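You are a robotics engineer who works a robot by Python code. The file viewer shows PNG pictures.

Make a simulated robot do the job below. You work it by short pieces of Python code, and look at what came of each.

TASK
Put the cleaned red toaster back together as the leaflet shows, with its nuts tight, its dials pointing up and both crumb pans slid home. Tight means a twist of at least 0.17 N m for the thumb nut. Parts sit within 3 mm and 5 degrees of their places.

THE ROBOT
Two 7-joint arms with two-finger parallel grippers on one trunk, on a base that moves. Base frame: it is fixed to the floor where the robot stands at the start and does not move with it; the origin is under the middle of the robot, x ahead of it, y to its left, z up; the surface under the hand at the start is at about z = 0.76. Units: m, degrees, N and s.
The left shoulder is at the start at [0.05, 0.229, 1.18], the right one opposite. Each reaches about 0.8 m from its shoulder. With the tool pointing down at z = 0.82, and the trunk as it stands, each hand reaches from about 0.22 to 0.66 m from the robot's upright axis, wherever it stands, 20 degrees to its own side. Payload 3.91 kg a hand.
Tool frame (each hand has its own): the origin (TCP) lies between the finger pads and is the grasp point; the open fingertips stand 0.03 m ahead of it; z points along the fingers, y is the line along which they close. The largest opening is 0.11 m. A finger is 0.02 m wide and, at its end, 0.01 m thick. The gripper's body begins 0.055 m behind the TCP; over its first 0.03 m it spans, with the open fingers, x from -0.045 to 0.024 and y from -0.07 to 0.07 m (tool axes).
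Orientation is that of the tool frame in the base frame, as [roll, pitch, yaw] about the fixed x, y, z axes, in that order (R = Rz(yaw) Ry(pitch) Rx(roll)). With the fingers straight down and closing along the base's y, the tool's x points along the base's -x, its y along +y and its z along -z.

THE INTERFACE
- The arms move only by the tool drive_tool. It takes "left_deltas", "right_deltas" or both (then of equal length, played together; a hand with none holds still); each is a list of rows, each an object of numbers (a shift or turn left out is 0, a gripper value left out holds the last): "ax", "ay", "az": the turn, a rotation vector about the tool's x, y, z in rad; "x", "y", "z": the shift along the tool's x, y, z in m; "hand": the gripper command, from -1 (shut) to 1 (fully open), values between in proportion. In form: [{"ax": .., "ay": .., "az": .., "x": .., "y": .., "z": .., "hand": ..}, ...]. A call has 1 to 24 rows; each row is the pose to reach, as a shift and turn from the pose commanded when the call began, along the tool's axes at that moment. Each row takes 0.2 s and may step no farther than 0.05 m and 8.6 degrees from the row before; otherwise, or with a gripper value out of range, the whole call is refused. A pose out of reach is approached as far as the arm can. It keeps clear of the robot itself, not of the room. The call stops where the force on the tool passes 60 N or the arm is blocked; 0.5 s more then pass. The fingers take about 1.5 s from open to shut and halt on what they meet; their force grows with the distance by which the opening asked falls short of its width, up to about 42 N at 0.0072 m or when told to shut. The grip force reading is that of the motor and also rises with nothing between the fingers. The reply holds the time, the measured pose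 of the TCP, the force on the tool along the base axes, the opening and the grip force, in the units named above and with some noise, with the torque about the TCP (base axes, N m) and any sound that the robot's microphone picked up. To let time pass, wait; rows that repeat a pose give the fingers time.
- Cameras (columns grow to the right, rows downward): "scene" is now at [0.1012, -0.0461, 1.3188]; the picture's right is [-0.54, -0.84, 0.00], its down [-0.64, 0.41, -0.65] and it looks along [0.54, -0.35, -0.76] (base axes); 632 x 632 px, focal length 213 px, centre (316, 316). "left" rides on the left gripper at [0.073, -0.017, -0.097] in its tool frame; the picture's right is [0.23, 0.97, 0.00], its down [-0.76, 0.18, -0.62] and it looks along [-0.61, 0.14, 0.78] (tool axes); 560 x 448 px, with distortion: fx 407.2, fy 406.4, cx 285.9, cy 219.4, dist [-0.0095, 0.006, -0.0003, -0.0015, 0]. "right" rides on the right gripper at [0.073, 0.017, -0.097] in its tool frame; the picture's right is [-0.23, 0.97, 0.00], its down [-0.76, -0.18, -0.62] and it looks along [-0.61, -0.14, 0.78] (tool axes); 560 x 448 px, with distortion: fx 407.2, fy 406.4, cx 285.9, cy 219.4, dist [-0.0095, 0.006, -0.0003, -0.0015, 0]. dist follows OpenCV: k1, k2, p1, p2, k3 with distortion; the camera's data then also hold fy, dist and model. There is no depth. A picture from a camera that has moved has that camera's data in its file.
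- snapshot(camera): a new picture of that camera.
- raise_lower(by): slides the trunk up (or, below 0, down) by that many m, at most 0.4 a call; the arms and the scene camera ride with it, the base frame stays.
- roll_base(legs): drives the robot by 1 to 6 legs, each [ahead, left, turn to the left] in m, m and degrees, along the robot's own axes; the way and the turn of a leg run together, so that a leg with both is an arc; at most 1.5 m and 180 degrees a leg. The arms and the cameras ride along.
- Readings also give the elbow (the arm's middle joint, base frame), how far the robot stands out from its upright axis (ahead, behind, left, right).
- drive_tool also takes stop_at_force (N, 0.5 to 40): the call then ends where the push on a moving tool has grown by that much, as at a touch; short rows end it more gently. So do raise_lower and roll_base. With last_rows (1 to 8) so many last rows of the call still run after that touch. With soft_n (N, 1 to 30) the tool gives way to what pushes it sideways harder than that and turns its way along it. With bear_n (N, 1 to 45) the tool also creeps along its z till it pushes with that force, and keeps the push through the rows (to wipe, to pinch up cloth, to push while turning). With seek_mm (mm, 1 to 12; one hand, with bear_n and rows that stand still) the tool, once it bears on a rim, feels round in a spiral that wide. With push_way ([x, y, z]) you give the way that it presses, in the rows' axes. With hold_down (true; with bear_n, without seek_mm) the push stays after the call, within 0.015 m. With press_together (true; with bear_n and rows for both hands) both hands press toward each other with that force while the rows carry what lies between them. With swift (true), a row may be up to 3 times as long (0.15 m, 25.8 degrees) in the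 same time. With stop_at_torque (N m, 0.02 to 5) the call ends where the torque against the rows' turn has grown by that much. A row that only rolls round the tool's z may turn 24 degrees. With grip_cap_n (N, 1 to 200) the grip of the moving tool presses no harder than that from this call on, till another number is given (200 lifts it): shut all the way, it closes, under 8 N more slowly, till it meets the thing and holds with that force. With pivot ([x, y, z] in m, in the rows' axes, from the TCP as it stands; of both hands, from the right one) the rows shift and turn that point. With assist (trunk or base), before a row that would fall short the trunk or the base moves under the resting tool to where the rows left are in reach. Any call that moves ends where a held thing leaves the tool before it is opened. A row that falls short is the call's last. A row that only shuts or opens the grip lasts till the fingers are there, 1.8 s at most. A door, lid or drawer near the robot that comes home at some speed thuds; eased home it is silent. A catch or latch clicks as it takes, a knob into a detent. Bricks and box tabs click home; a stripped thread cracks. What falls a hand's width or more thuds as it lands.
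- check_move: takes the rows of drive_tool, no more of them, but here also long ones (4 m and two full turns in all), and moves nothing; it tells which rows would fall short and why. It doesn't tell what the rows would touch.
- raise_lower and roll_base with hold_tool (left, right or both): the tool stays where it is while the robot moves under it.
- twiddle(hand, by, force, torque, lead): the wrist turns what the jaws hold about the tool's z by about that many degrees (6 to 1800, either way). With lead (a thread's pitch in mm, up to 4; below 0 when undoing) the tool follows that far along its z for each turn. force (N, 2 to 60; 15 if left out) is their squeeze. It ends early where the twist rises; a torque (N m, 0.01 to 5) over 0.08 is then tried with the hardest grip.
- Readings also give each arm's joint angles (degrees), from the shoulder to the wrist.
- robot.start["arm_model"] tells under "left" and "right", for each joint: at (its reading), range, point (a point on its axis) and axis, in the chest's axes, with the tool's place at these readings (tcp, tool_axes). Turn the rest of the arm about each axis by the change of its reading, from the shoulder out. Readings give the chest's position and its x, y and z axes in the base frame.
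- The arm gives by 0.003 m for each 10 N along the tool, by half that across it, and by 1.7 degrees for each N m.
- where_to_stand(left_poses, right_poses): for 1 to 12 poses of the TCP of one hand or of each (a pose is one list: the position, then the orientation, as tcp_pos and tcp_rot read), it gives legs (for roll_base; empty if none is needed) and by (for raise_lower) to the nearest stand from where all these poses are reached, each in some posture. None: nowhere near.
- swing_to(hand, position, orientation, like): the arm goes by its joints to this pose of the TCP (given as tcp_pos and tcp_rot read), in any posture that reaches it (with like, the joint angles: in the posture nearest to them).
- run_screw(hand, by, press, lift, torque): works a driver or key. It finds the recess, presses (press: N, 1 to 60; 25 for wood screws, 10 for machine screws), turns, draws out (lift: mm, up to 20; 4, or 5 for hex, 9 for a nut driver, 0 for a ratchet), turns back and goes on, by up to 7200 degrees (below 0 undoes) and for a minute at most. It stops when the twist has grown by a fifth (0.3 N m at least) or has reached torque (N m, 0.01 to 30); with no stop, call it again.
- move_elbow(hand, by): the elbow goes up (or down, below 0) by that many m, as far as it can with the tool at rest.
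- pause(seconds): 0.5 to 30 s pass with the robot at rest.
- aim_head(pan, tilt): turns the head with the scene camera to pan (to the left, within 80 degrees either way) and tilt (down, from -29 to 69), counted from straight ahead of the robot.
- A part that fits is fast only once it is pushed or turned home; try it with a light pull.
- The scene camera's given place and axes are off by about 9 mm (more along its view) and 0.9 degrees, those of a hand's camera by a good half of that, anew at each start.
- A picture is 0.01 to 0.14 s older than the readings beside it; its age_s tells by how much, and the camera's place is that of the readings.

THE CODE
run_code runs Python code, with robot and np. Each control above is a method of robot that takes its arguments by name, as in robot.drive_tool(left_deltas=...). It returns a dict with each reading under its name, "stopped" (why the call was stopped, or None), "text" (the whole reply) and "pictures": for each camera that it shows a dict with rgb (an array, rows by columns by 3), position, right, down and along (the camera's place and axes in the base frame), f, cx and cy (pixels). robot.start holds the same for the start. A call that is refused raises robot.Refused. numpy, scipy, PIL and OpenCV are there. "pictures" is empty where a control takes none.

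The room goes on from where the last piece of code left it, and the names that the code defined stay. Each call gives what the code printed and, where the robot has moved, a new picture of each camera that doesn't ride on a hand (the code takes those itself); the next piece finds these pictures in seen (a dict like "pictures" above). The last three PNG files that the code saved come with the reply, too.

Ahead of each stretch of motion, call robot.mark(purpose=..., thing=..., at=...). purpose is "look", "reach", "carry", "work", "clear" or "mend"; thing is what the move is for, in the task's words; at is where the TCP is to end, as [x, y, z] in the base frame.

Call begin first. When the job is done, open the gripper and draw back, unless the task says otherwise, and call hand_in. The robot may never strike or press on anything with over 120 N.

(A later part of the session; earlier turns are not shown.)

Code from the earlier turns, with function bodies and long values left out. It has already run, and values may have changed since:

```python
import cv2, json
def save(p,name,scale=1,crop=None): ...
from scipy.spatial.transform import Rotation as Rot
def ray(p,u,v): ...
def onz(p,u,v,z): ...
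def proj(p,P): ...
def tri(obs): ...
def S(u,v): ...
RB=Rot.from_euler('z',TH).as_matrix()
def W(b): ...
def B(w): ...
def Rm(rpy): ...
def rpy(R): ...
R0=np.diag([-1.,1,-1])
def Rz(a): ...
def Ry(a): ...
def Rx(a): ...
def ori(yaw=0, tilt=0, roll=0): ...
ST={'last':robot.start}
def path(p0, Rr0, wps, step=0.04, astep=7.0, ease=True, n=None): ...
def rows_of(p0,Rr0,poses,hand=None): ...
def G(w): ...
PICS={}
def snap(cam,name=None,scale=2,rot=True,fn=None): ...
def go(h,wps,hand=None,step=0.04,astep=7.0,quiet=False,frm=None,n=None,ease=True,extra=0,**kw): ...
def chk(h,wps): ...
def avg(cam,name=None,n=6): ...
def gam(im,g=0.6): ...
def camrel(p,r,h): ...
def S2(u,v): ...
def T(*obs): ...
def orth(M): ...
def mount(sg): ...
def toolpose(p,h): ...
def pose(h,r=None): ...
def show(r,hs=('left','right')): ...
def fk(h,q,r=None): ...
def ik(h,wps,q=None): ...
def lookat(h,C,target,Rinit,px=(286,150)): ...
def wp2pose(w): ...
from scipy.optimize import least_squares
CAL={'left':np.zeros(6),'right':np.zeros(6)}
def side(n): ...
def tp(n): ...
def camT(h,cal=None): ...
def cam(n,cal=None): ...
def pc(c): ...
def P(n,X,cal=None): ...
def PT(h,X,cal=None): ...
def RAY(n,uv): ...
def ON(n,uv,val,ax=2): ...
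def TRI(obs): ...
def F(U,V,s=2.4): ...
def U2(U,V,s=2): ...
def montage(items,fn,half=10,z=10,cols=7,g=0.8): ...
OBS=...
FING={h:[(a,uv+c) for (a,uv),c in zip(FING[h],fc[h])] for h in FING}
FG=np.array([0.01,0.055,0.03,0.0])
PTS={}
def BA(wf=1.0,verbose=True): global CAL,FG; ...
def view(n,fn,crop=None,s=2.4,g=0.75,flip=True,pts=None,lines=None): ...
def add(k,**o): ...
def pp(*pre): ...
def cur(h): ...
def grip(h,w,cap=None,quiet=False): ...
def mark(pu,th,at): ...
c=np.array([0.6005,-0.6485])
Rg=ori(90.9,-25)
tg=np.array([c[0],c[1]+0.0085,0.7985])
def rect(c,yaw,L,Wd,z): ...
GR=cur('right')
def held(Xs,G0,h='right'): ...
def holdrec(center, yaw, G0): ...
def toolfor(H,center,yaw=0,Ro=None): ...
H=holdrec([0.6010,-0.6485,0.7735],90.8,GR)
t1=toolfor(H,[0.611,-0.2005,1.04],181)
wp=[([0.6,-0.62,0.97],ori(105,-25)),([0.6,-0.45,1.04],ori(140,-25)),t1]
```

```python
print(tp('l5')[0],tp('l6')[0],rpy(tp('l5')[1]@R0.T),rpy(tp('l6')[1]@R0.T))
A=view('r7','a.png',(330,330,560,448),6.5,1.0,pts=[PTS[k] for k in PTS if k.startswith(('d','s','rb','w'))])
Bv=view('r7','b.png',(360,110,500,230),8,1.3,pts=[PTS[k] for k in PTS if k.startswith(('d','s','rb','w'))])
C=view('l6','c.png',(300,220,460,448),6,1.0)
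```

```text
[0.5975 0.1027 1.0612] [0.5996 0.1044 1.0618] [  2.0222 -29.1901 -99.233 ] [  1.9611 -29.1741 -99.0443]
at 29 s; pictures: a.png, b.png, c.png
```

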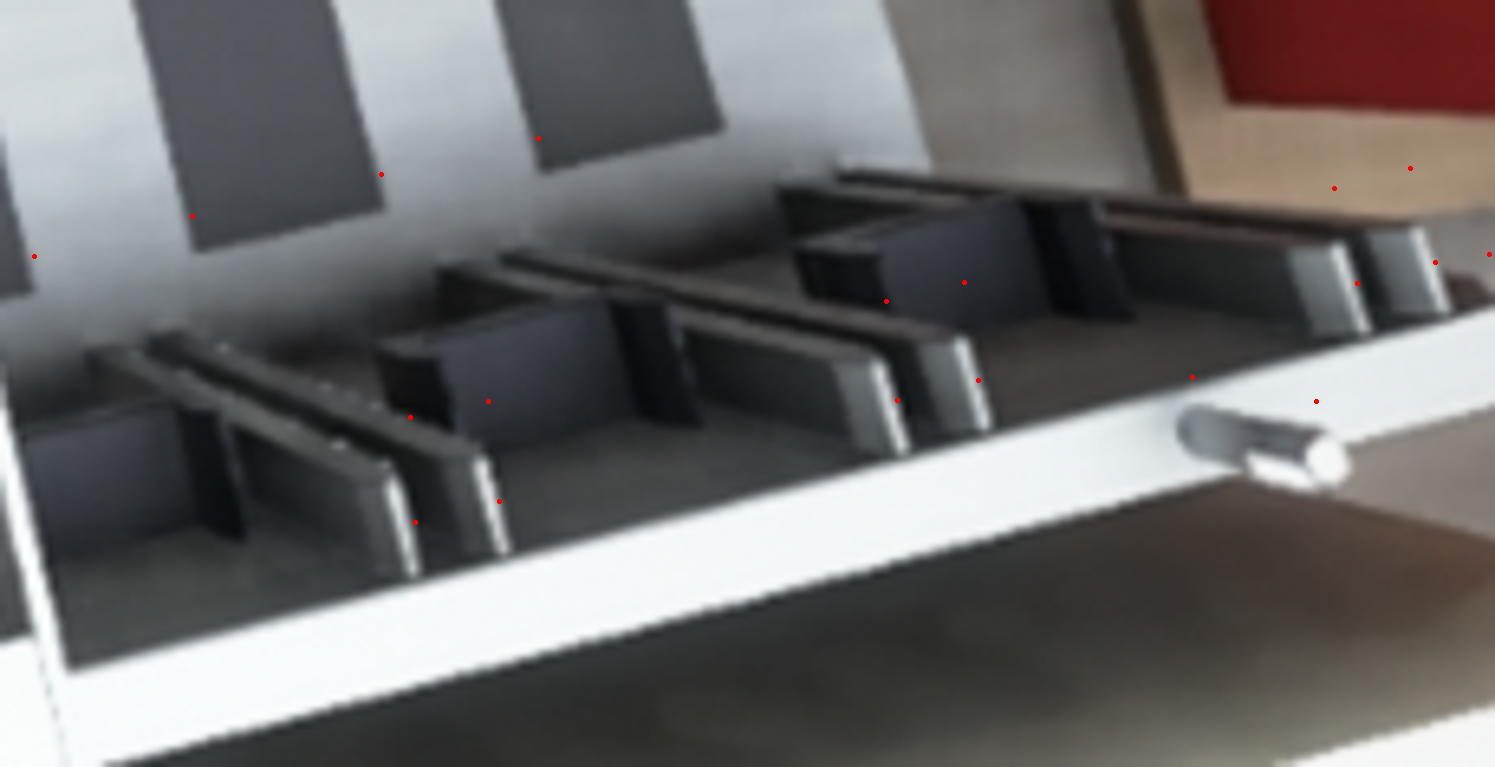

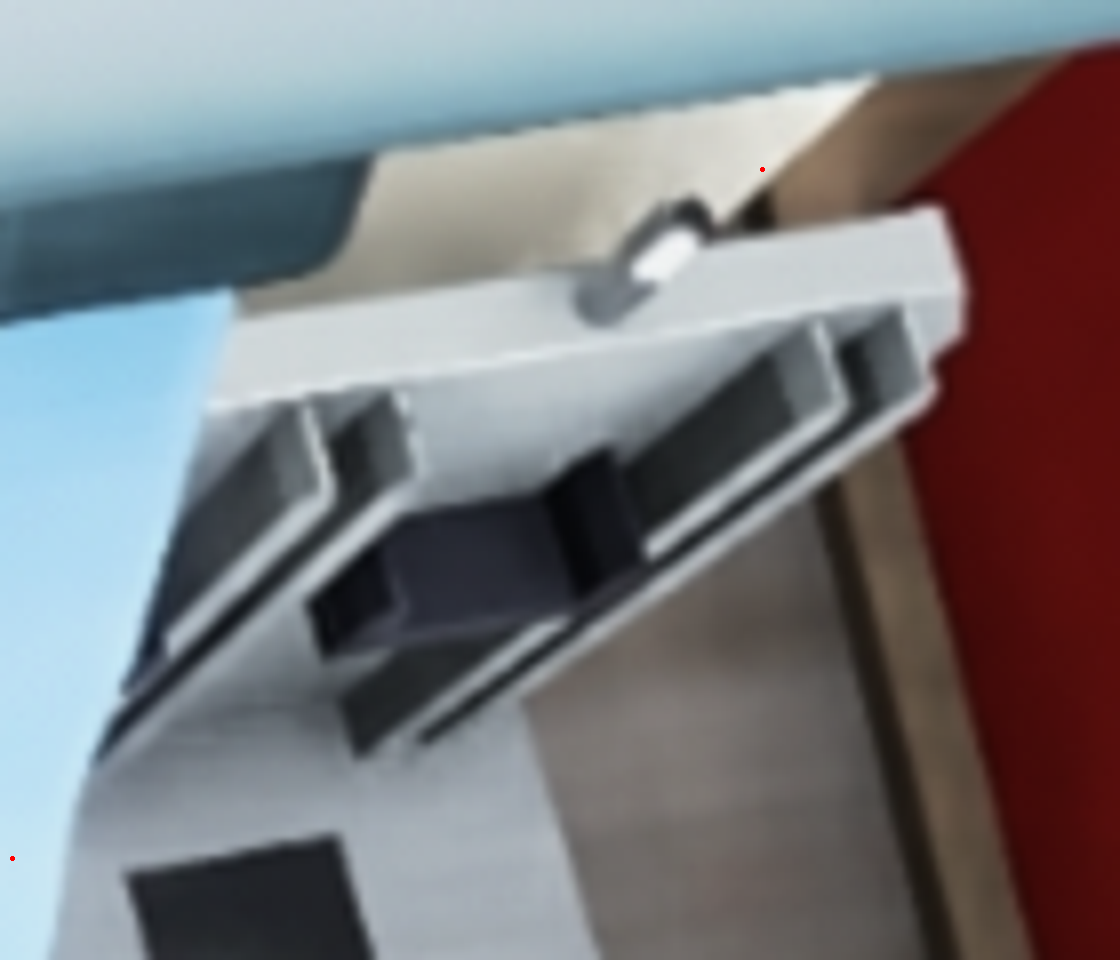

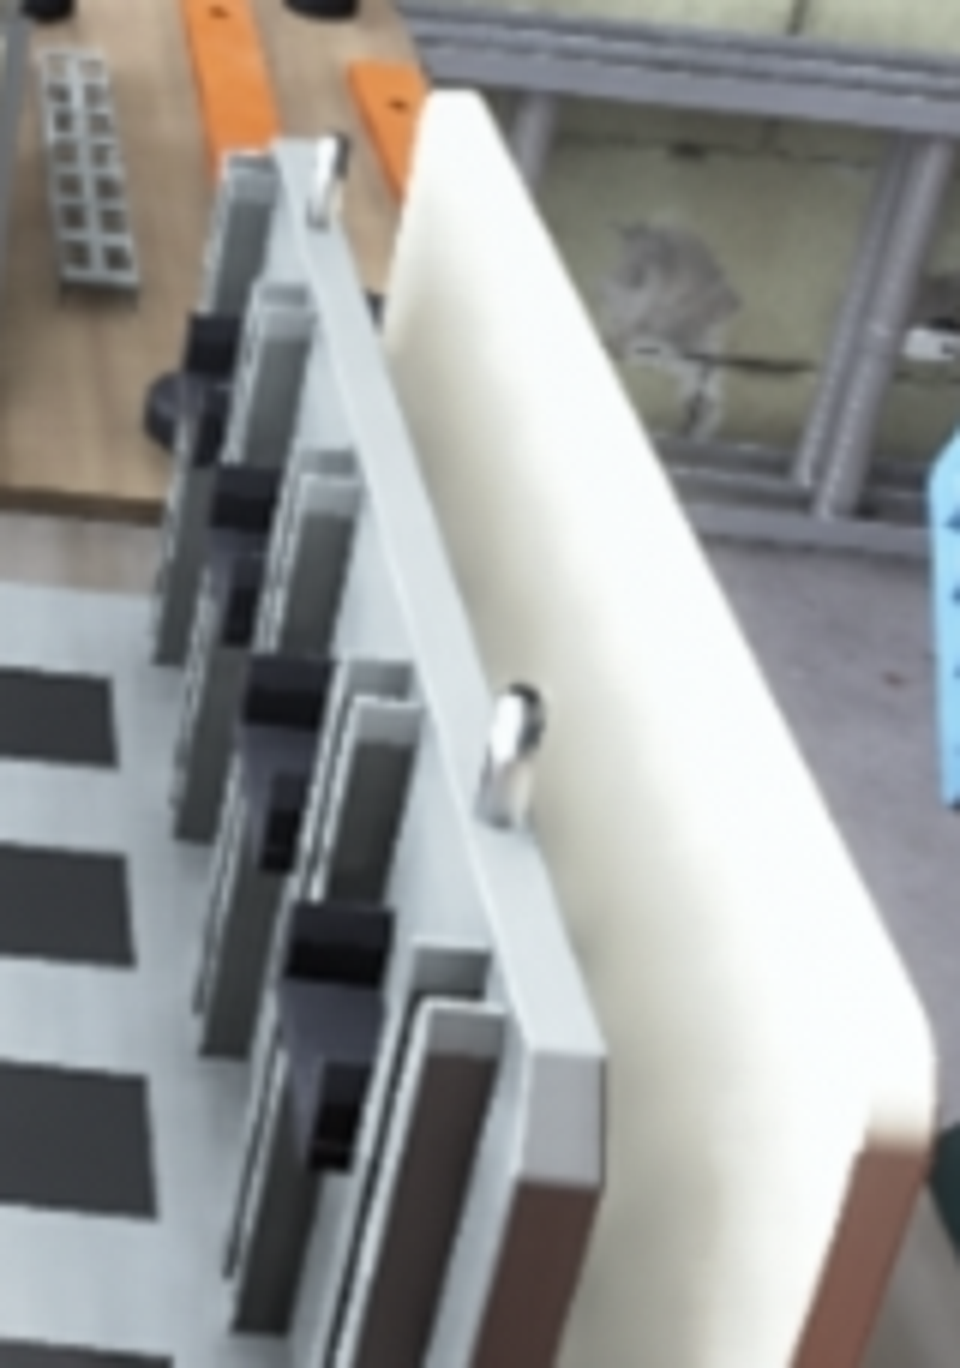

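```python
for k in ('sBL','d1b','d3c','h1b'): print(k,(P('l6',PTS[k])-P('l5',PTS[k]))[0]*-2.4)
def shift(a,b,box):
    A_=cv2.cvtColor(a,cv2.COLOR_RGB2GRAY)[box[1]:box[3],box[0]:box[2]].astype(np.float32);B_=cv2.cvtColor(b,cv2.COLOR_RGB2GRAY)[box[1]:box[3],box[0]:box[2]].astype(np.float32)
    w=np.eye(2,3,dtype=np.float32); cv2.findTransformECC(A_,B_,w,cv2.MOTION_TRANSLATION); return w[:,2]
print(shift(PICS['l5']['rgb'],PICS['l6']['rgb'],(200,20,400,150))*-2.4)
for i in range(4):
    r=robot.pause(seconds=0.5); ST['last']=r
    for h in('left','right'):
        p=snap(h); t,R=toolpose(p,h)
        print(h,B(t),np.round(rpy(RB.T@R@R0.T),2),B(r[h+'_tcp_pos']),np.round(rpy(RB.T@Rm(r[h+'_tcp_rot'])@R0.T),2),B(fk(h,r[h+'_joint angles'])[0]),shift(PICS['l6' if h=='left' else 'r7']['rgb'],p['rgb'],(200,20,400,150) if h=='left' else (10,10,200,150)))
    print(r['robot x, y, heading'],r['chest position'],r['chest axes'][0])
```

```text
sBL [10.2584 -1.7026]
d1b [ 5.9358 -1.1182]
d3c [ 7.2796 -2.5448]
h1b [3.9244 0.3292]
[ 0.7381 -2.7862]
left [0.5996 0.1043 1.062 ] [  1.96 -29.18 -99.04] [0.5994 0.1032 1.0618] [  2.  -29.2 -99.2] [0.5995 0.1025 1.0621] [ 0.0086 -0.1886]
right [ 0.5995 -0.1988  1.0665] [   0.5    25.08 -178.81] [ 0.5998 -0.2007  1.0643] [   0.5   25.2 -178.8] [ 0.5996 -0.1996  1.0653] [-0.3471  0.8007]
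[-0.0218, -0.2612, -22.1] [-0.0224, -0.2599, 1.1079] [0.9263, -0.3767, 0.0]
left [0.5996 0.1043 1.0619] [  1.96 -29.18 -99.04] [0.5994 0.1032 1.0618] [  2.  -29.2 -99.2] [0.5995 0.1025 1.0621] [ 0.005  -0.1362]
right [ 0.5996 -0.199   1.0664] [   0.5    25.06 -178.83] [ 0.5999 -0.2009  1.0642] [   0.5   25.2 -178.8] [ 0.6    -0.2004  1.0654] [-0.649   0.8741]
[-0.0218, -0.2612, -22.1] [-0.0224, -0.2599, 1.1079] [0.9263, -0.3767, 0.0]
left [0.5996 0.1043 1.062 ] [  1.96 -29.18 -99.04] [0.5994 0.1032 1.0618] [  2.  -29.2 -99.2] [0.5996 0.1025 1.0621] [-0.0121 -0.1653]
right [ 0.5996 -0.1991  1.0664] [   0.5    25.07 -178.84] [ 0.5999 -0.2009  1.0642] [   0.5   25.2 -178.8] [ 0.6001 -0.2004  1.0654] [-0.6638  0.9986]
[-0.0218, -0.2612, -22.1] [-0.0223, -0.2599, 1.1079] [0.9263, -0.3767, 0.0]
left [0.5996 0.1043 1.062 ] [  1.96 -29.18 -99.04] [0.5994 0.1032 1.0618] [  2.  -29.2 -99.2] [0.5995 0.1025 1.0621] [ 0.021  -0.1546]
right [ 0.5996 -0.199   1.0664] [   0.5    25.07 -178.84] [ 0.5999 -0.2009  1.0642] [   0.5   25.2 -178.8] [ 0.6    -0.2004  1.0654] [-0.6197  0.9977]
[-0.0218, -0.2612, -22.1] [-0.0224, -0.2599, 1.1079] [0.9263, -0.3767, 0.0]
at 31 s; pictures: scene
```

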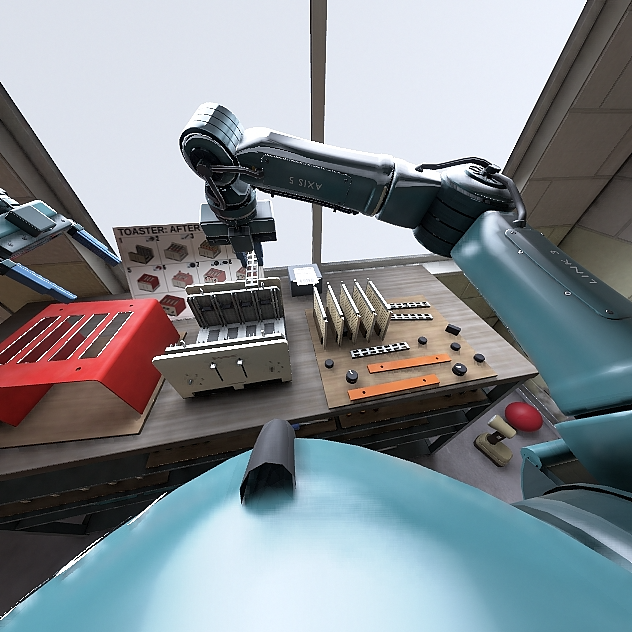

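```python
add('d3b',r7=A(194,252));add('d3c',r7=A(385,207));add('d4b',r7=A(541,175));add('d4c',r7=A(723,129));add('d2c',r7=A(35,290))
for i,(f_,w_) in enumerate([((1421,229),(1448,311)),((1340,244),(1367,333)),((963,339),(988,429)),((879,360),(903,452)),((481,456),(505,552)),((390,478),(414,576))]):
    add(f'rbf{i}',r7=A(*f_));add(f'rbw{i}',r7=A(*w_))
add('sbBL',r7=A(1200,431));add('sBL',r7=A(1327,460))
for i,(w_,f_) in enumerate([((901,308),(929,387)),((818,322),(845,400)),((397,390),(417,472)),((308,402),(328,485))]):
    add(f'rff{i}',r7=Bv(*f_));add(f'rfw{i}',r7=Bv(*w_))
add('sbFL',r7=Bv(600,298),l6=C(503,815));add('sFL',r7=Bv(690,222),l6=C(519,697));add('wFL',r7=Bv(938,207),l6=C(604,1055));add('wFLi',r7=Bv(966,290),l6=C(531,1047))
add('d4f',r7=Bv(127,873));add('d4g',r7=Bv(337,833))
for i,(f_,w_) in enumerate([((427,1001),(505,1007)),((415,944),(491,948)),((355,697),(419,702)),((345,659),(410,661)),((300,475),(357,479))]):
    add(f'rff{i}',l6=C(*f_));add(f'rfw{i}',l6=C(*w_))
add('wFRi',l6=C(274,139));add('sbFR',l6=C(317,222));add('sFR',l6=C(335,140))
OBS['d3g']=OBS.pop('d3f')
add('d1f',l6=C(112,676));add('d1g',l6=C(119,770));add('d2f',l6=C(126,853));add('d2g',l6=C(135,967));add('d3f',l6=C(148,1075));add('d3g',l6=C(157,1219))
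add('nut1',r7=F(186,590))
# carry the l5 picks over to l6 by local matching
def track(n0,uv,n1,uv1=None,hw=7):
    g0=cv2.cvtColor(PICS[n0]['rgb'],cv2.COLOR_RGB2GRAY);g1=cv2.cvtColor(PICS[n1]['rgb'],cv2.COLOR_RGB2GRAY)
    a=np.array([[np.array(uv)-.5]],np.float32); b=np.array([[np.array(uv if uv1 is None else uv1)-.5]],np.float32)
    q_,st,er=cv2.calcOpticalFlowPyrLK(g0,g1,a,b,winSize=(2*hw+1,)*2,maxLevel=1,flags=cv2.OPTFLOW_USE_INITIAL_FLOW); return q_[0,0]+.5
for k in OBS:
    if 'l5' in OBS[k] and 'l6' not in OBS[k] and k.startswith(('d','rb','wB','sb','sB','h','nut')): OBS[k]['l6']=track('l5',OBS[k]['l5'],'l6')
del OBS['wBL']['l4']; del OBS['bk0b'], OBS['bk0f']
TN=['x','y','yaw','a','t','zt','d','g','p','sx','sy','zs','dx','dw','zf','wy','zr']
TM=dict(x=.611,y=-.1195,yaw=np.radians(1),a=.088,t=.01,zt=.907,d=.01,g=.0047,p=.054,sx=.092,sy=.081,zs=.926,dx=.069,dw=.015,zf=.791,wy=.12,zr=.907)
def tlocal(k,m):
    if k[:2] in('rb','rf'):
        i=int(k[3:]); sx=1 if k[1]=='b' else -1
        return [sx*(m['a']-(m['d'] if k[2]=='f' else 0)),(2-i//2)*m['p']+(m['g'] if i%2==0 else -m['g']),m['zr']]
    if k[0]=='d' and k[1].isdigit():
        return [m['dx']*(1 if k[2] in 'bc' else -1),(int(k[1])-2.5)*m['p']+m['dw']*(-1 if k[2] in 'bf' else 1),m['zf']]
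    if k[0]=='w' and k[1] in 'BF': return [(1 if k[1]=='B' else -1)*(m['a']+(0 if k.endswith('i') else m['t'])),m['wy']*(1 if k[2]=='L' else -1),m['zt']]
    if k[0]=='s' and k[-1] in 'LR': return [m['sx']*(1 if k[-2]=='B' else -1),m['sy']*(1 if k[-1]=='L' else -1),m['zt'] if k[1]=='b' else m['zs']]
def TW(v,m=None):
    m=m or TM; return np.array(v,float)@Rz(np.degrees(m['yaw'])).T+[m['x'],m['y'],0]
def TL(v): return (np.array(v,float)-[TM['x'],TM['y'],0])@Rz(np.degrees(TM['yaw']))
DP={}
def cam(n,cal=None,dp=None):
    t,R=tp(n); e=(DP if dp is None else dp).get(n)
    if e is not None: t=t+e[:3]; R=Rot.from_rotvec(e[3:]).as_matrix()@R
    tc,M=camT(side(n),cal); return t+R@tc,R@M
def P(n,X,cal=None,dp=None):
    o,C_=cam(n,cal,dp); return pc((np.atleast_2d(X)-o)@C_)
def BA(verbose=False):
    global CAL,FG
    mk=[k for k in OBS if tlocal(k,TM) is not None]
    keys=[k for k in OBS if len(OBS[k])>1 and k not in mk]
    names=sorted({n for k in keys+mk for n in OBS[k]}); nn=len(names); nt=len(TN)
    x0=np.r_[CAL['left'],CAL['right'],FG,[TM[k] for k in TN],np.concatenate([DP.get(n,np.zeros(6)) for n in names]),np.concatenate([TRI(OBS[k])[0] for k in keys])]
    by={}
    for i,k in enumerate(keys+mk):
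        for n,uv in OBS[k].items(): by.setdefault(n,[]).append((i,uv))
    by={n:([i for i,_ in L],np.array([uv for _,uv in L])) for n,L in by.items()}
    def un(x):
        m=dict(zip(TN,x[16:16+nt])); o=16+nt
        return {'left':x[:6],'right':x[6:12]},x[12:16],m,{n:x[o+6*i:o+6*i+6] for i,n in enumerate(names)},np.r_[x[o+6*nn:].reshape(-1,3),TW([tlocal(k,m) for k in mk],m)]
    def res(x):
        cal,fg,m,dp,X=un(x); out=[]
        for n,(ii,uv) in by.items():
            out.append((P(n,X[ii],cal,dp)-uv).ravel()/0.4); out.append(dp[n][:3]/0.0009); out.append(dp[n][3:]/0.0017)
        for h in FING:
            out.append((PT(h,[[a[0]*fg[0]+fg[3],a[1]*fg[1],fg[2]] for a,_ in FING[h]],cal)-np.array([uv for _,uv in FING[h]])).ravel()/0.6)
            out.append(cal[h][:3]/0.006); out.append(cal[h][3:]/0.008)
        out.append((fg-[0.01,0.055,0.032,0])/[0.001,0.001,0.002,0.0005])
        return np.concatenate(out)
    so=least_squares(res,x0,loss='soft_l1',f_scale=2,x_scale=0.001,max_nfev=25)
    CAL,FG,m,dp,X=un(so.x); TM.update(m); DP.update(dp)
    sd=np.sqrt(np.diag(np.linalg.inv(so.jac.T@so.jac)))
    for h,o in(('left',0),('right',6)): print(h,CAL[h][:3]*1e3,np.degrees(CAL[h][3:]),'sd',sd[o:o+3]*1e3,np.degrees(sd[o+3:o+6]))
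    print('FG',FG,'rms',np.sqrt(np.mean(so.fun**2))*0.4); print({k:round(float(v),4) for k,v in TM.items()},np.degrees(TM['yaw']))
    for n in names: print(n,np.round(DP[n][:3]*1e3,1),np.round(np.degrees(DP[n][3:]),2),'rms',np.round(np.sqrt(np.mean((P(n,X[by[n][0]])-by[n][1])**2)),2))
    for i,k in enumerate(keys+mk): PTS[k]=X[i]
    for k in keys+mk:
        for n,uv in OBS[k].items():
            e=P(n,PTS[k])[0]-uv
            if np.abs(e).max()>1.3: print('  out',k,n,np.round(e,1))
BA(); pp('r2','r3','r4','h','nut','mat')
```

```text
left [-6.7324  4.2343  9.5189] [ 0.2265  0.231  -0.2331] sd [0.5735 0.2416 1.2869] [0.0591 0.0686 0.0687]
right [ 2.2913  1.015  -2.4005] [ 0.3361 -0.4145  0.0181] sd [0.6338 0.322  1.3564] [0.0831 0.0859 0.0736]
FG [0.0095 0.0552 0.0299 0.    ] rms 0.31691747721016417
{'x': 0.611, 'y': -0.1201, 'yaw': 0.0159, 'a': 0.0878, 't': 0.0092, 'zt': 0.9095, 'd': 0.009, 'g': 0.0047, 'p': 0.0538, 'sx': 0.0926, 'sy': 0.0807, 'zs': 0.9274, 'dx': 0.0694, 'dw': 0.0147, 'zf': 0.794, 'wy': 0.119, 'zr': 0.9087} 0.9097784914942325
l1 [-0.3  0.1  0.2] [-0.02  0.07  0.  ] rms 0.3
l3 [ 0.1 -0.4  0.4] [-0.01  0.01 -0.03] rms 0.35
l4 [0.1 0.4 0.5] [-0.02 -0.09  0.04] rms 0.24
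l5 [1.7 0.4 0.4] [-0.07 -0.    0.02] rms 0.32
l6 [-0.2 -1.  -0.6] [ 0.02  0.04 -0.03] rms 0.45
r0 [-0.5 -0.4 -0.8] [-0.06  0.02  0.  ] rms 0.37
r1 [-0.6  0.1 -0.1] [-0.    0.   -0.03] rms 0.18
r2 [ 0.4  0.1 -0.1] [0.   0.01 0.13] rms 0.14
r3 [ 0.7 -0.1  0.4] [ 0.   -0.01 -0.02] rms 0.09
r7 [-1.1  0.6 -0.3] [-0.    0.07 -0.04] rms 0.31
  out matBL r0 [-0.1  1.5]
  out wFLi l6 [1.5 0.1]
r2a [ 0.5915 -0.7339  0.7779] {'r3': (0.0, -0.0), 'r2': (-0.2, -0.1), 'r1': (0.3, 0.2)}
r2b [ 0.6129 -0.7332  0.7803] {'r3': (0.0, -0.0), 'r2': (0.1, -0.0), 'r1': (-0.0, 0.0)}
r2d [ 0.6088 -0.5607  0.7794] {'r2': (-0.0, -0.2), 'r1': (0.0, 0.2)}
r3a [ 0.63   -0.7349  0.7787] {'r3': (-0.0, 0.0), 'r2': (0.1, -0.0), 'r1': (-0.2, 0.0)}
r3b [ 0.6515 -0.7381  0.7802] {'r3': (-0.0, 0.0), 'r2': (0.0, 0.0), 'r1': (-0.2, -0.1)}
r4a [ 0.693  -0.7636  0.7776] {'r3': (-0.0, 0.1), 'r2': (-0.1, 0.1), 'r1': (-0.2, -0.2)}
r4b [ 0.7144 -0.7654  0.7788] {'r3': (-0.0, -0.0), 'r2': (0.3, -0.2), 'r1': (-0.2, 0.2)}
r4c [ 0.7062 -0.5908  0.7794] {'r3': (-0.1, 0.1), 'r2': (0.2, -0.1), 'r1': (-0.4, -0.1)}
r4d [ 0.7275 -0.5931  0.7796] {'r3': (0.0, -0.1), 'r1': (0.1, 0.1)}
nut2 [ 0.5477 -0.6489  0.7837] {'r3': (0.0, 0.2), 'r2': (-0.1, 0.2), 'r1': (-0.3, -0.2), 'l5': (0.2, -0.1), 'l4': (-0.2, -0.2), 'l6': (-0.0, -0.1)}
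nut3 [ 0.5103 -0.7303  0.7838] {'r3': (-0.1, -0.2), 'r2': (0.1, 0.4), 'r1': (0.3, -0.2), 'l5': (-0.2, -0.1), 'l4': (-0.0, -0.1), 'l6': (-0.6, 0.0)}
nut1 [ 0.5149 -0.3551  0.7804] {'r0': (0.4, -0.2), 'l1': (-0.2, 0.1), 'r7': (0.1, -0.0)}
h1a [ 0.4203 -0.4213  0.7762] {'r2': (0.1, -0.0), 'r1': (-0.1, -0.1), 'l4': (0.2, 0.1)}
h1b [ 0.4251 -0.583   0.7769] {'r2': (-0.1, 0.1), 'r1': (0.1, 0.1), 'l4': (-0.0, -0.3), 'l5': (-0.2, -0.0), 'l6': (-0.2, 0.1)}
h2a [ 0.4817 -0.493   0.7762] {'r2': (-0.1, -0.1), 'r1': (0.2, -0.1), 'r0': (-0.1, -0.0), 'l4': (0.2, 0.1)}
h2b [ 0.4813 -0.6544  0.7774] {'r2': (-0.0, -0.1), 'r1': (0.0, -0.1), 'l4': (0.3, 0.1), 'l5': (0.3, 0.4), 'l6': (-0.3, -0.2)}
matFR [ 0.4112 -0.7873  0.7701] {'r2': (-0.0, -0.0), 'r1': (0.0, 0.0)}
matFL [ 0.4005 -0.3301  0.7677] {'r1': (0.0, -0.1), 'l4': (0.1, 0.1)}
matBR [ 0.7684 -0.7798  0.7693] {'r3': (0.1, -0.2), 'r1': (0.5, 0.2)}
matBL [ 0.7641 -0.3229  0.7611] {'r0': (-0.1, 1.5), 'l1': (0.1, -0.9)}
at 31 s; pictures: none, as the robot has not moved
```

```python
YAW=np.degrees(TM['yaw'])
def box(c,yaw,L,Wd,z0,z1):
    a=rect(c,yaw,L,Wd,z0); b=rect(c,yaw,L,Wd,z1); return [a,b]+[[a[i],b[i]] for i in range(4)]
def best(h):
    # mean of the two independent pose readings
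    p,R=pose(h); p2,R2=pose(h,ST['last']); return (p+p2)/2,orth(R+R2)
def cur(h):
    p,R=best(h); return B(p),R
def go(h,wps,hand=None,step=0.04,astep=7.0,quiet=False,frm=None,n=None,ease=True,extra=0,**kw):
    p0,R0_=(W(frm[0]),frm[1]) if frm is not None else best(h)
    poses=path(p0,R0_,[(W(w[0]),w[1]) for w in wps],step,astep,ease,n)
    poses+= [poses[-1]]*extra
    assert len(poses)<=24,len(poses)
    r=robot.drive_tool(**{h+'_deltas':rows_of(p0,R0_,poses,hand)},**kw)
    ST['last']=r; LOG.append((h,wps[-1],r,pose(h)))
    if not quiet: show(r,(h,))
    return r
LOG=[]
def show(r,hs=('left','right')):
    if r.get('stopped'): print('STOPPED:',r['stopped'])
    for h in hs:
        p,R=best(h)
        print(h,'B',B(p),'rot',np.round(rpy(RB.T@R@R0.T),2),'F',np.round(B(r[h+'_force']),1),'M',np.round(B(r[h+'_moment']),2),'w',r[h+'_grip_width'],'gf',r[h+'_finger_force'],'q',np.round(r[h+'_joint angles']).astype(int).tolist())
    for ln in r['text'].split('\n'):
        if not any(ln.startswith(k) for k in ('left_','right_','clock','trunk travel','robot x','stands out','chest','head pan','left joints','right joints')): print('  >',ln)
def shot(h,n,k=3):
    avg(h,n,k); t,R=tp(n); p,R2=best(h); DP[n]=np.r_[B(p)-t,Rot.from_matrix(RB.T@R2@R.T).as_rotvec()]
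def toolof(n):
    t,R=tp(n); e=DP.get(n,np.zeros(6)); return t+e[:3],RB@Rot.from_rotvec(e[3:]).as_matrix()@R
def fix(n,obs,prior=None,sig=0.4):
    # refine a picture's pose on known points: obs = [(X,uv)]
    X=np.array([o[0] for o in obs]);uv=np.array([o[1] for o in obs]); e0=DP.get(n,np.zeros(6)).copy() if prior is None else prior
    so=least_squares(lambda e:np.r_[(P(n,X,None,{n:e})-uv).ravel()/sig,(e-e0)[:3]/0.0008,(e-e0)[3:]/0.0013],e0,loss='soft_l1',f_scale=1.5,x_scale=0.001)
    DP[n]=so.x; return np.round((so.x-e0)[:3]*1e3,1),np.round(np.median(np.linalg.norm(P(n,X)-uv,axis=1)),2)
def fixleft(n,ref='l6',keys=None):
    keys=keys or [k for k in OBS if ref in OBS[k] and k in PTS and tlocal(k,TM) is not None]
    return fix(n,[(PTS[k],track(ref,P(ref,PTS[k])[0],n)) for k in keys])
H=holdrec([0.6005,-0.6472,0.779],90.8,(np.array([0.6000,-0.6397,0.8013]),GR[1])); print(H[0])
def heldbox(H,T_,L,Wd,z0,z1,off=(0,0)):
    Rt=RB.T@T_[1]; return [ (np.array(x)@H[1].T+H[0])@Rt.T+T_[0] for x in box(off,0,L,Wd,z0,z1)]
view('l6','a.png',(180,100,400,170),6,lines=heldbox(H,toolof('r7'),0.1728,0.0216,-0.01,0))
slot=TW([0,-1.5*TM['p'],0])
t2=toolfor(H,slot+[0,0,0.927],180+YAW)
r=go('right',[t2],step=0.03,extra=1)
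shot('right','r8');shot('left','l7');print(fixleft('l7'))
def chassis():
    m=TM;L=[]
    for s_ in(1,-1):
        L.append(TW(rect([s_*(m['a']+m['t']/2),0],0,m['t'],2*m['wy'],m['zt'])))
    for i in range(4): L.append(TW(rect([0,(i-1.5)*m['p']],0,2*m['dx'],2*m['dw'],m['zf'])))
    return L
view('l7','b.png',(160,180,400,320),6,lines=heldbox(H,toolof('r8'),0.1728,0.0216,-0.01,0)+chassis()[:2]); view('r8','c.png',lines=chassis()+heldbox(H,toolof('r8'),0.1728,0.0216,-0.01,0)[1:2])
```

```text
[-0.0026 -0.0005  0.0234]
right B [ 0.6043 -0.2004  0.9508] rot [   0.01   24.61 -179.1 ] F [ 0.4 -0.2 -0.9] M [-0.01 -0.01 -0.01] w 0.0209 gf 33.2 q [92, 6, -89, 83, -112, 85, 77]
(array([-0.2, -0.4, -0.5]), np.float64(0.06))
at 33 s; pictures: scene, a.png, b.png, c.png
```

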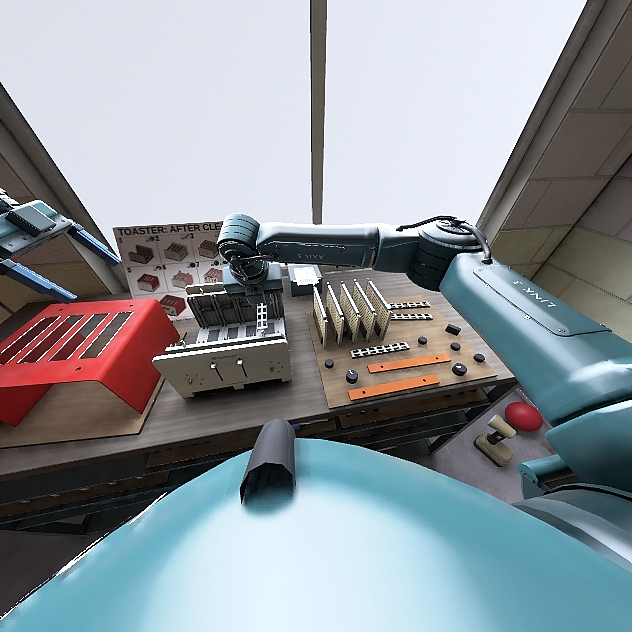

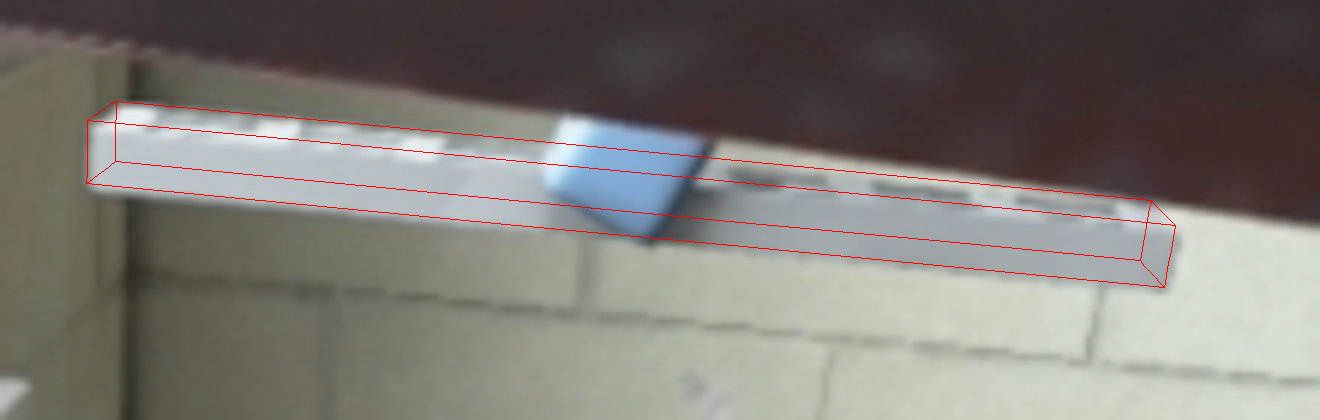

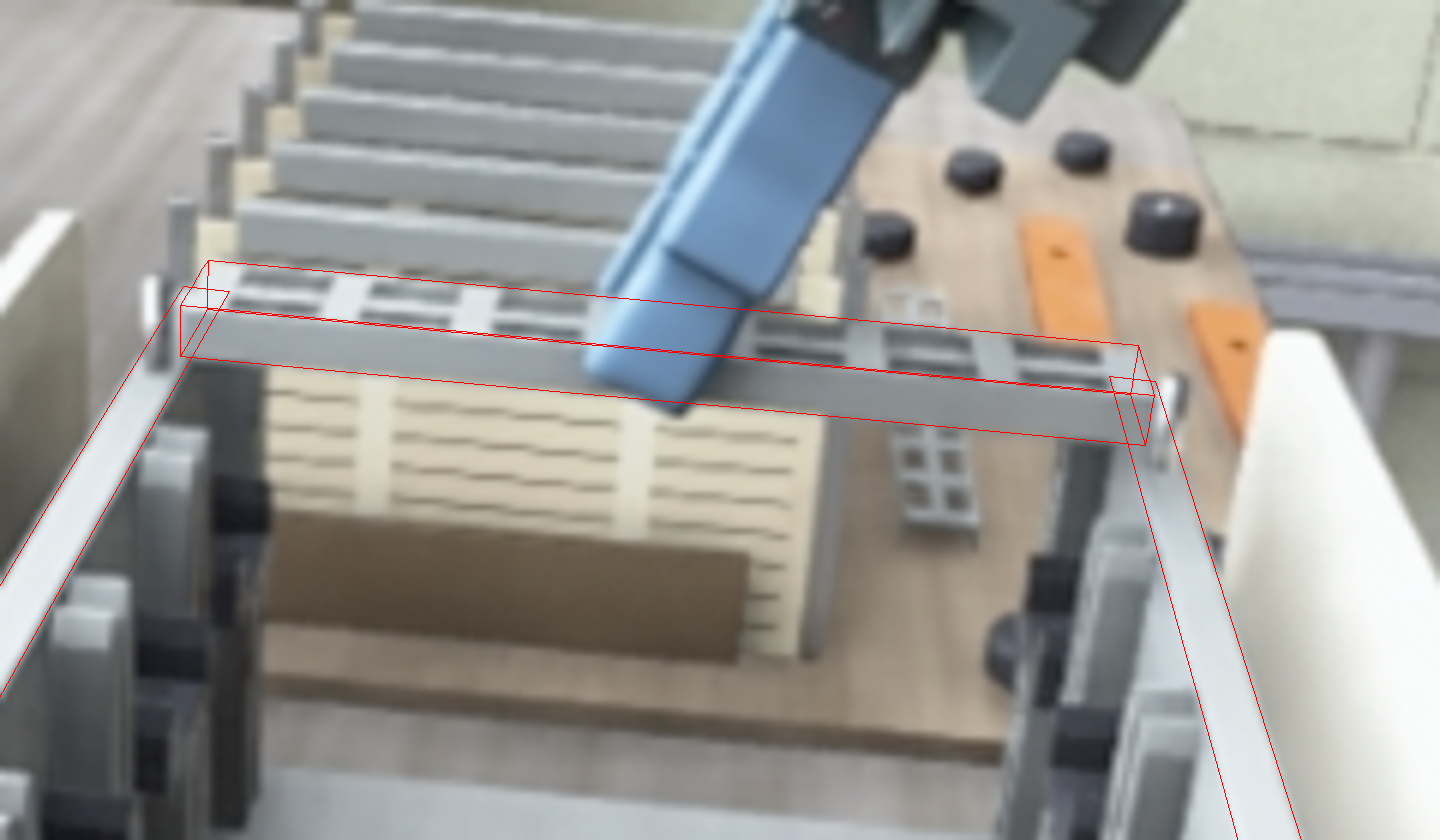

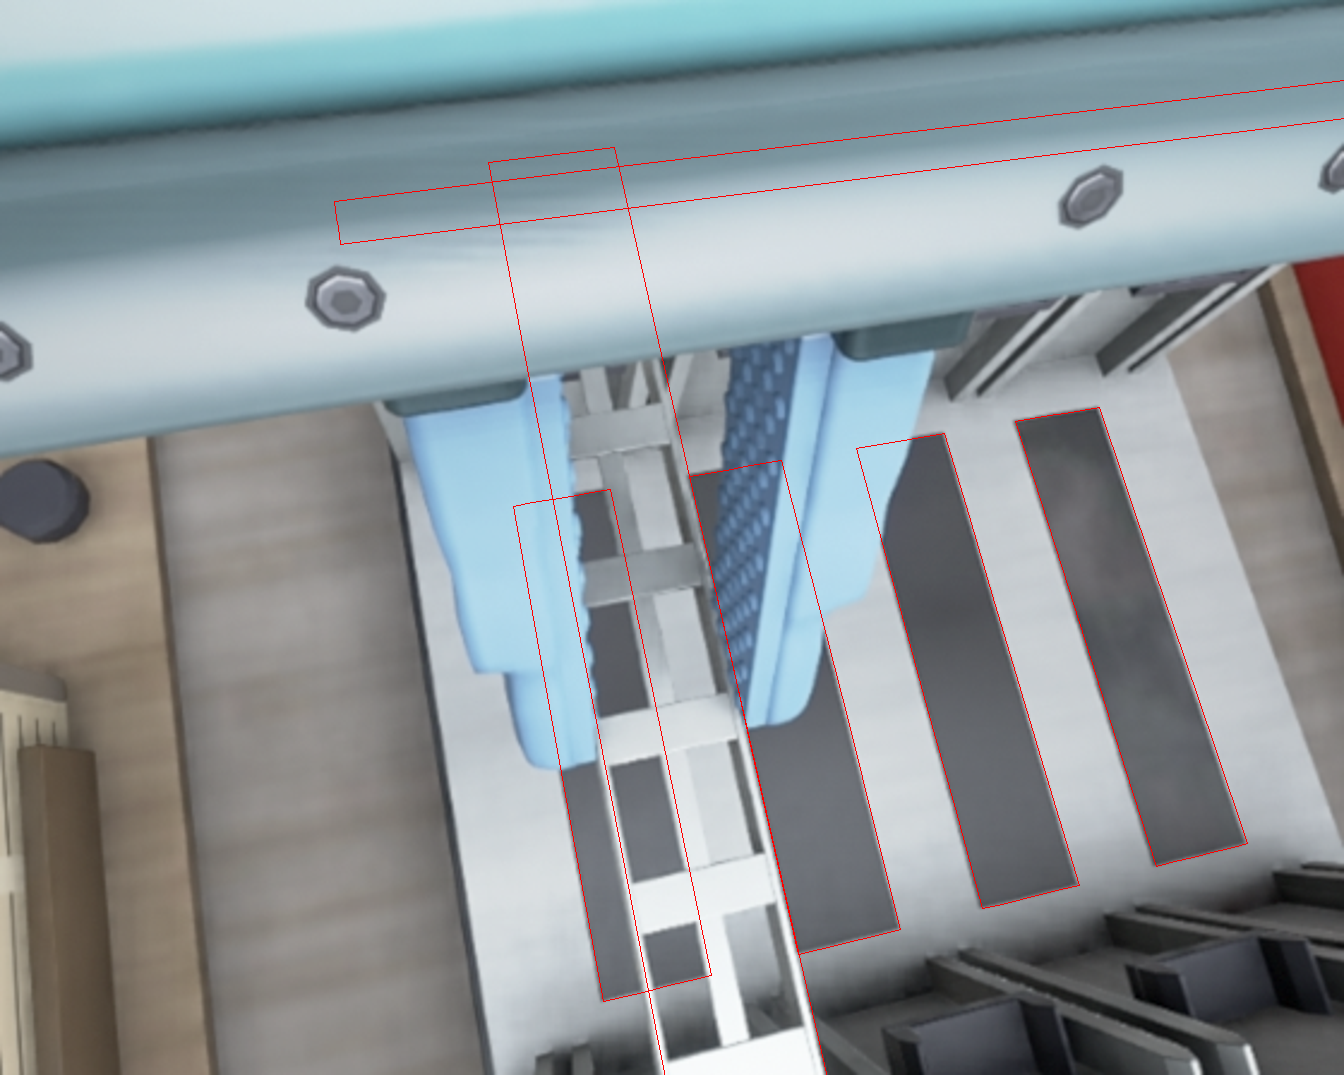

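```python
def objof(H,T_):
    Rt=RB.T@T_[1]; return T_[0]+Rt@H[0],Rt@H[1]
H=(H[0]*[1,0,1],H[1])
T_=toolof('r8'); o,Ro=objof(H,T_); print(TL(o),rpy(Ro))
t3=toolfor(H,slot+[0.0002,0,0.917],180+YAW); t4=toolfor(H,slot+[0.0002,0,0.8785],180+YAW)
r=go('right',[t3,t4],frm=T_,step=0.008,stop_at_force=4)
shot('right','r9');shot('left','l8');print(fixleft('l8'))
T_=toolof('r9'); o,Ro=objof(H,T_); print(TL(o),rpy(Ro))
view('l8','b.png',(160,180,400,320),6,lines=heldbox(H,T_,0.1728,0.0216,-0.01,0)[:2])
```

```text
[-0.0007 -0.0802  0.9284] [  -0.1455   -0.2992 -179.0085]
right B [ 0.6059 -0.1998  0.9021] rot [  -0.03   25.02 -179.18] F [0.7 0.4 2.9] M [-0.03  0.19 -0.03] w 0.0209 gf 33.0 q [87, 6, -93, 83, -117, 81, 79]
(array([-0.3, -0.5, -0.4]), np.float64(0.15))
[ 0.0011 -0.0796  0.8798] [  -0.1813    0.1124 -179.0705]
at 35 s; pictures: scene, b.png
```

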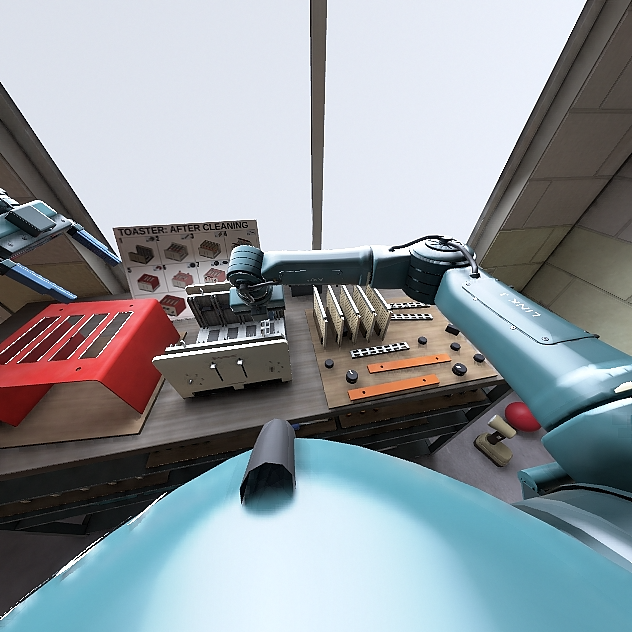

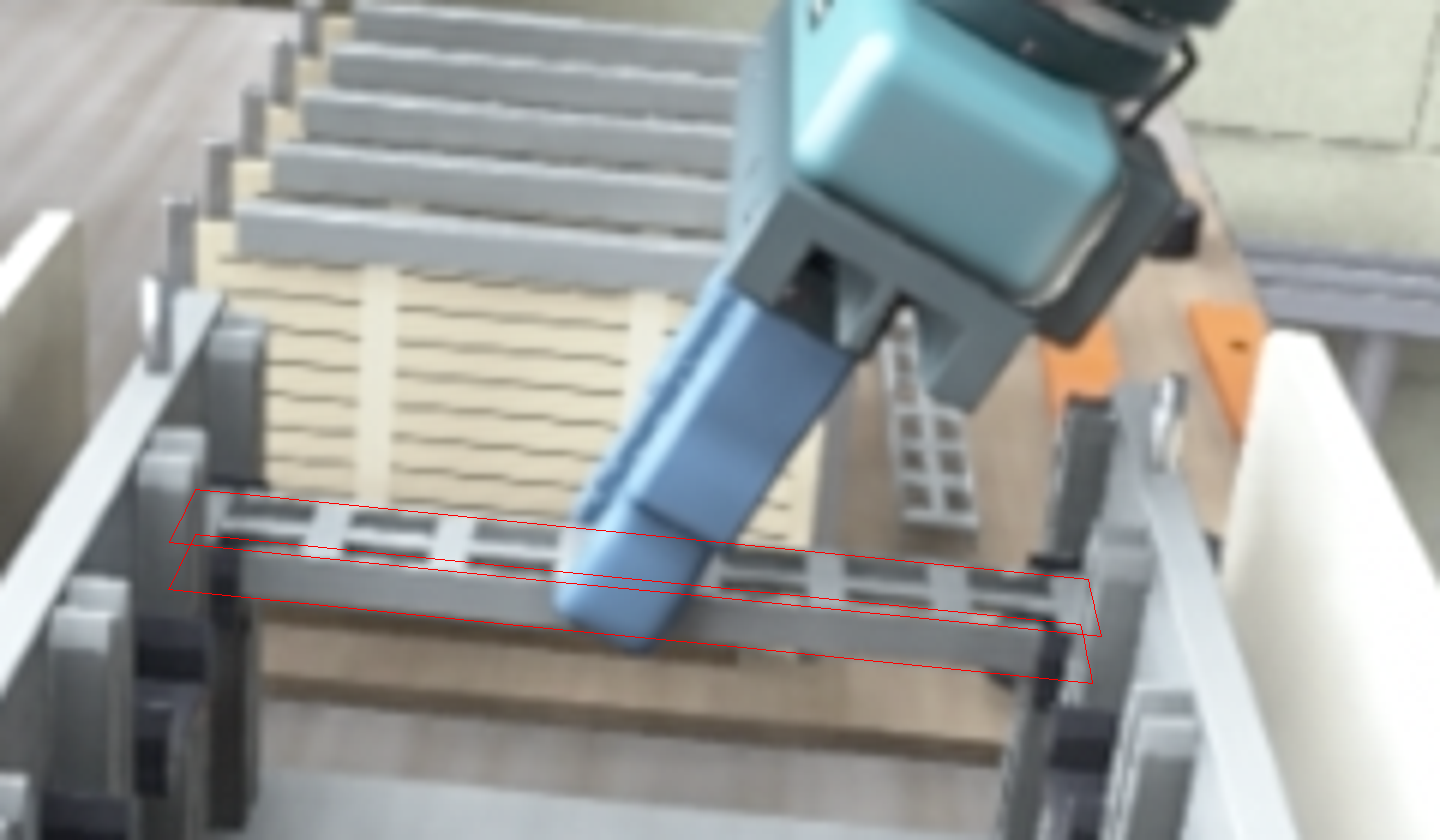

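```python
mark('clear','rail',T_[0]+[0,0,0.09])
r=grip('right',0.036,quiet=True)
c=np.array([0.6408,-0.7365])+0.0864*np.array([np.sin(np.radians(8.7)),np.cos(np.radians(8.7))]); print(c)
for U,V in ((447,480),(445,451)): print(ON('r2',F(U,V),0.779))
r=go('right',[(T_[0]+[-0.005,0,0.08],T_[1])],hand=G(0.042))
shot('left','l9'); print(fixleft('l9')); shot('right','r10')
view('l9','b.png',(160,180,400,320),6,lines=box(slot,YAW,0.1728,0.0216,0.870,0.880)[:2]); view('r10','a.png',lines=[rect(slot,YAW,0.1728,0.0216,0.880)])
```

```text
[ 0.6539 -0.6511]
[ 0.6571 -0.5656  0.779 ]
[ 0.6791 -0.5665  0.779 ]
right B [ 0.602  -0.1986  0.9821] rot [  -0.04   24.96 -179.09] F [ 0.5  0.4 -1. ] M [ 0.01 -0.04  0.02] w 0.0418 gf 0.0 q [94, 6, -87, 83, -110, 88, 76]
(array([-0.1, -0.3, -0.4]), np.float64(0.11))
at 37 s; pictures: scene, b.png, a.png
```

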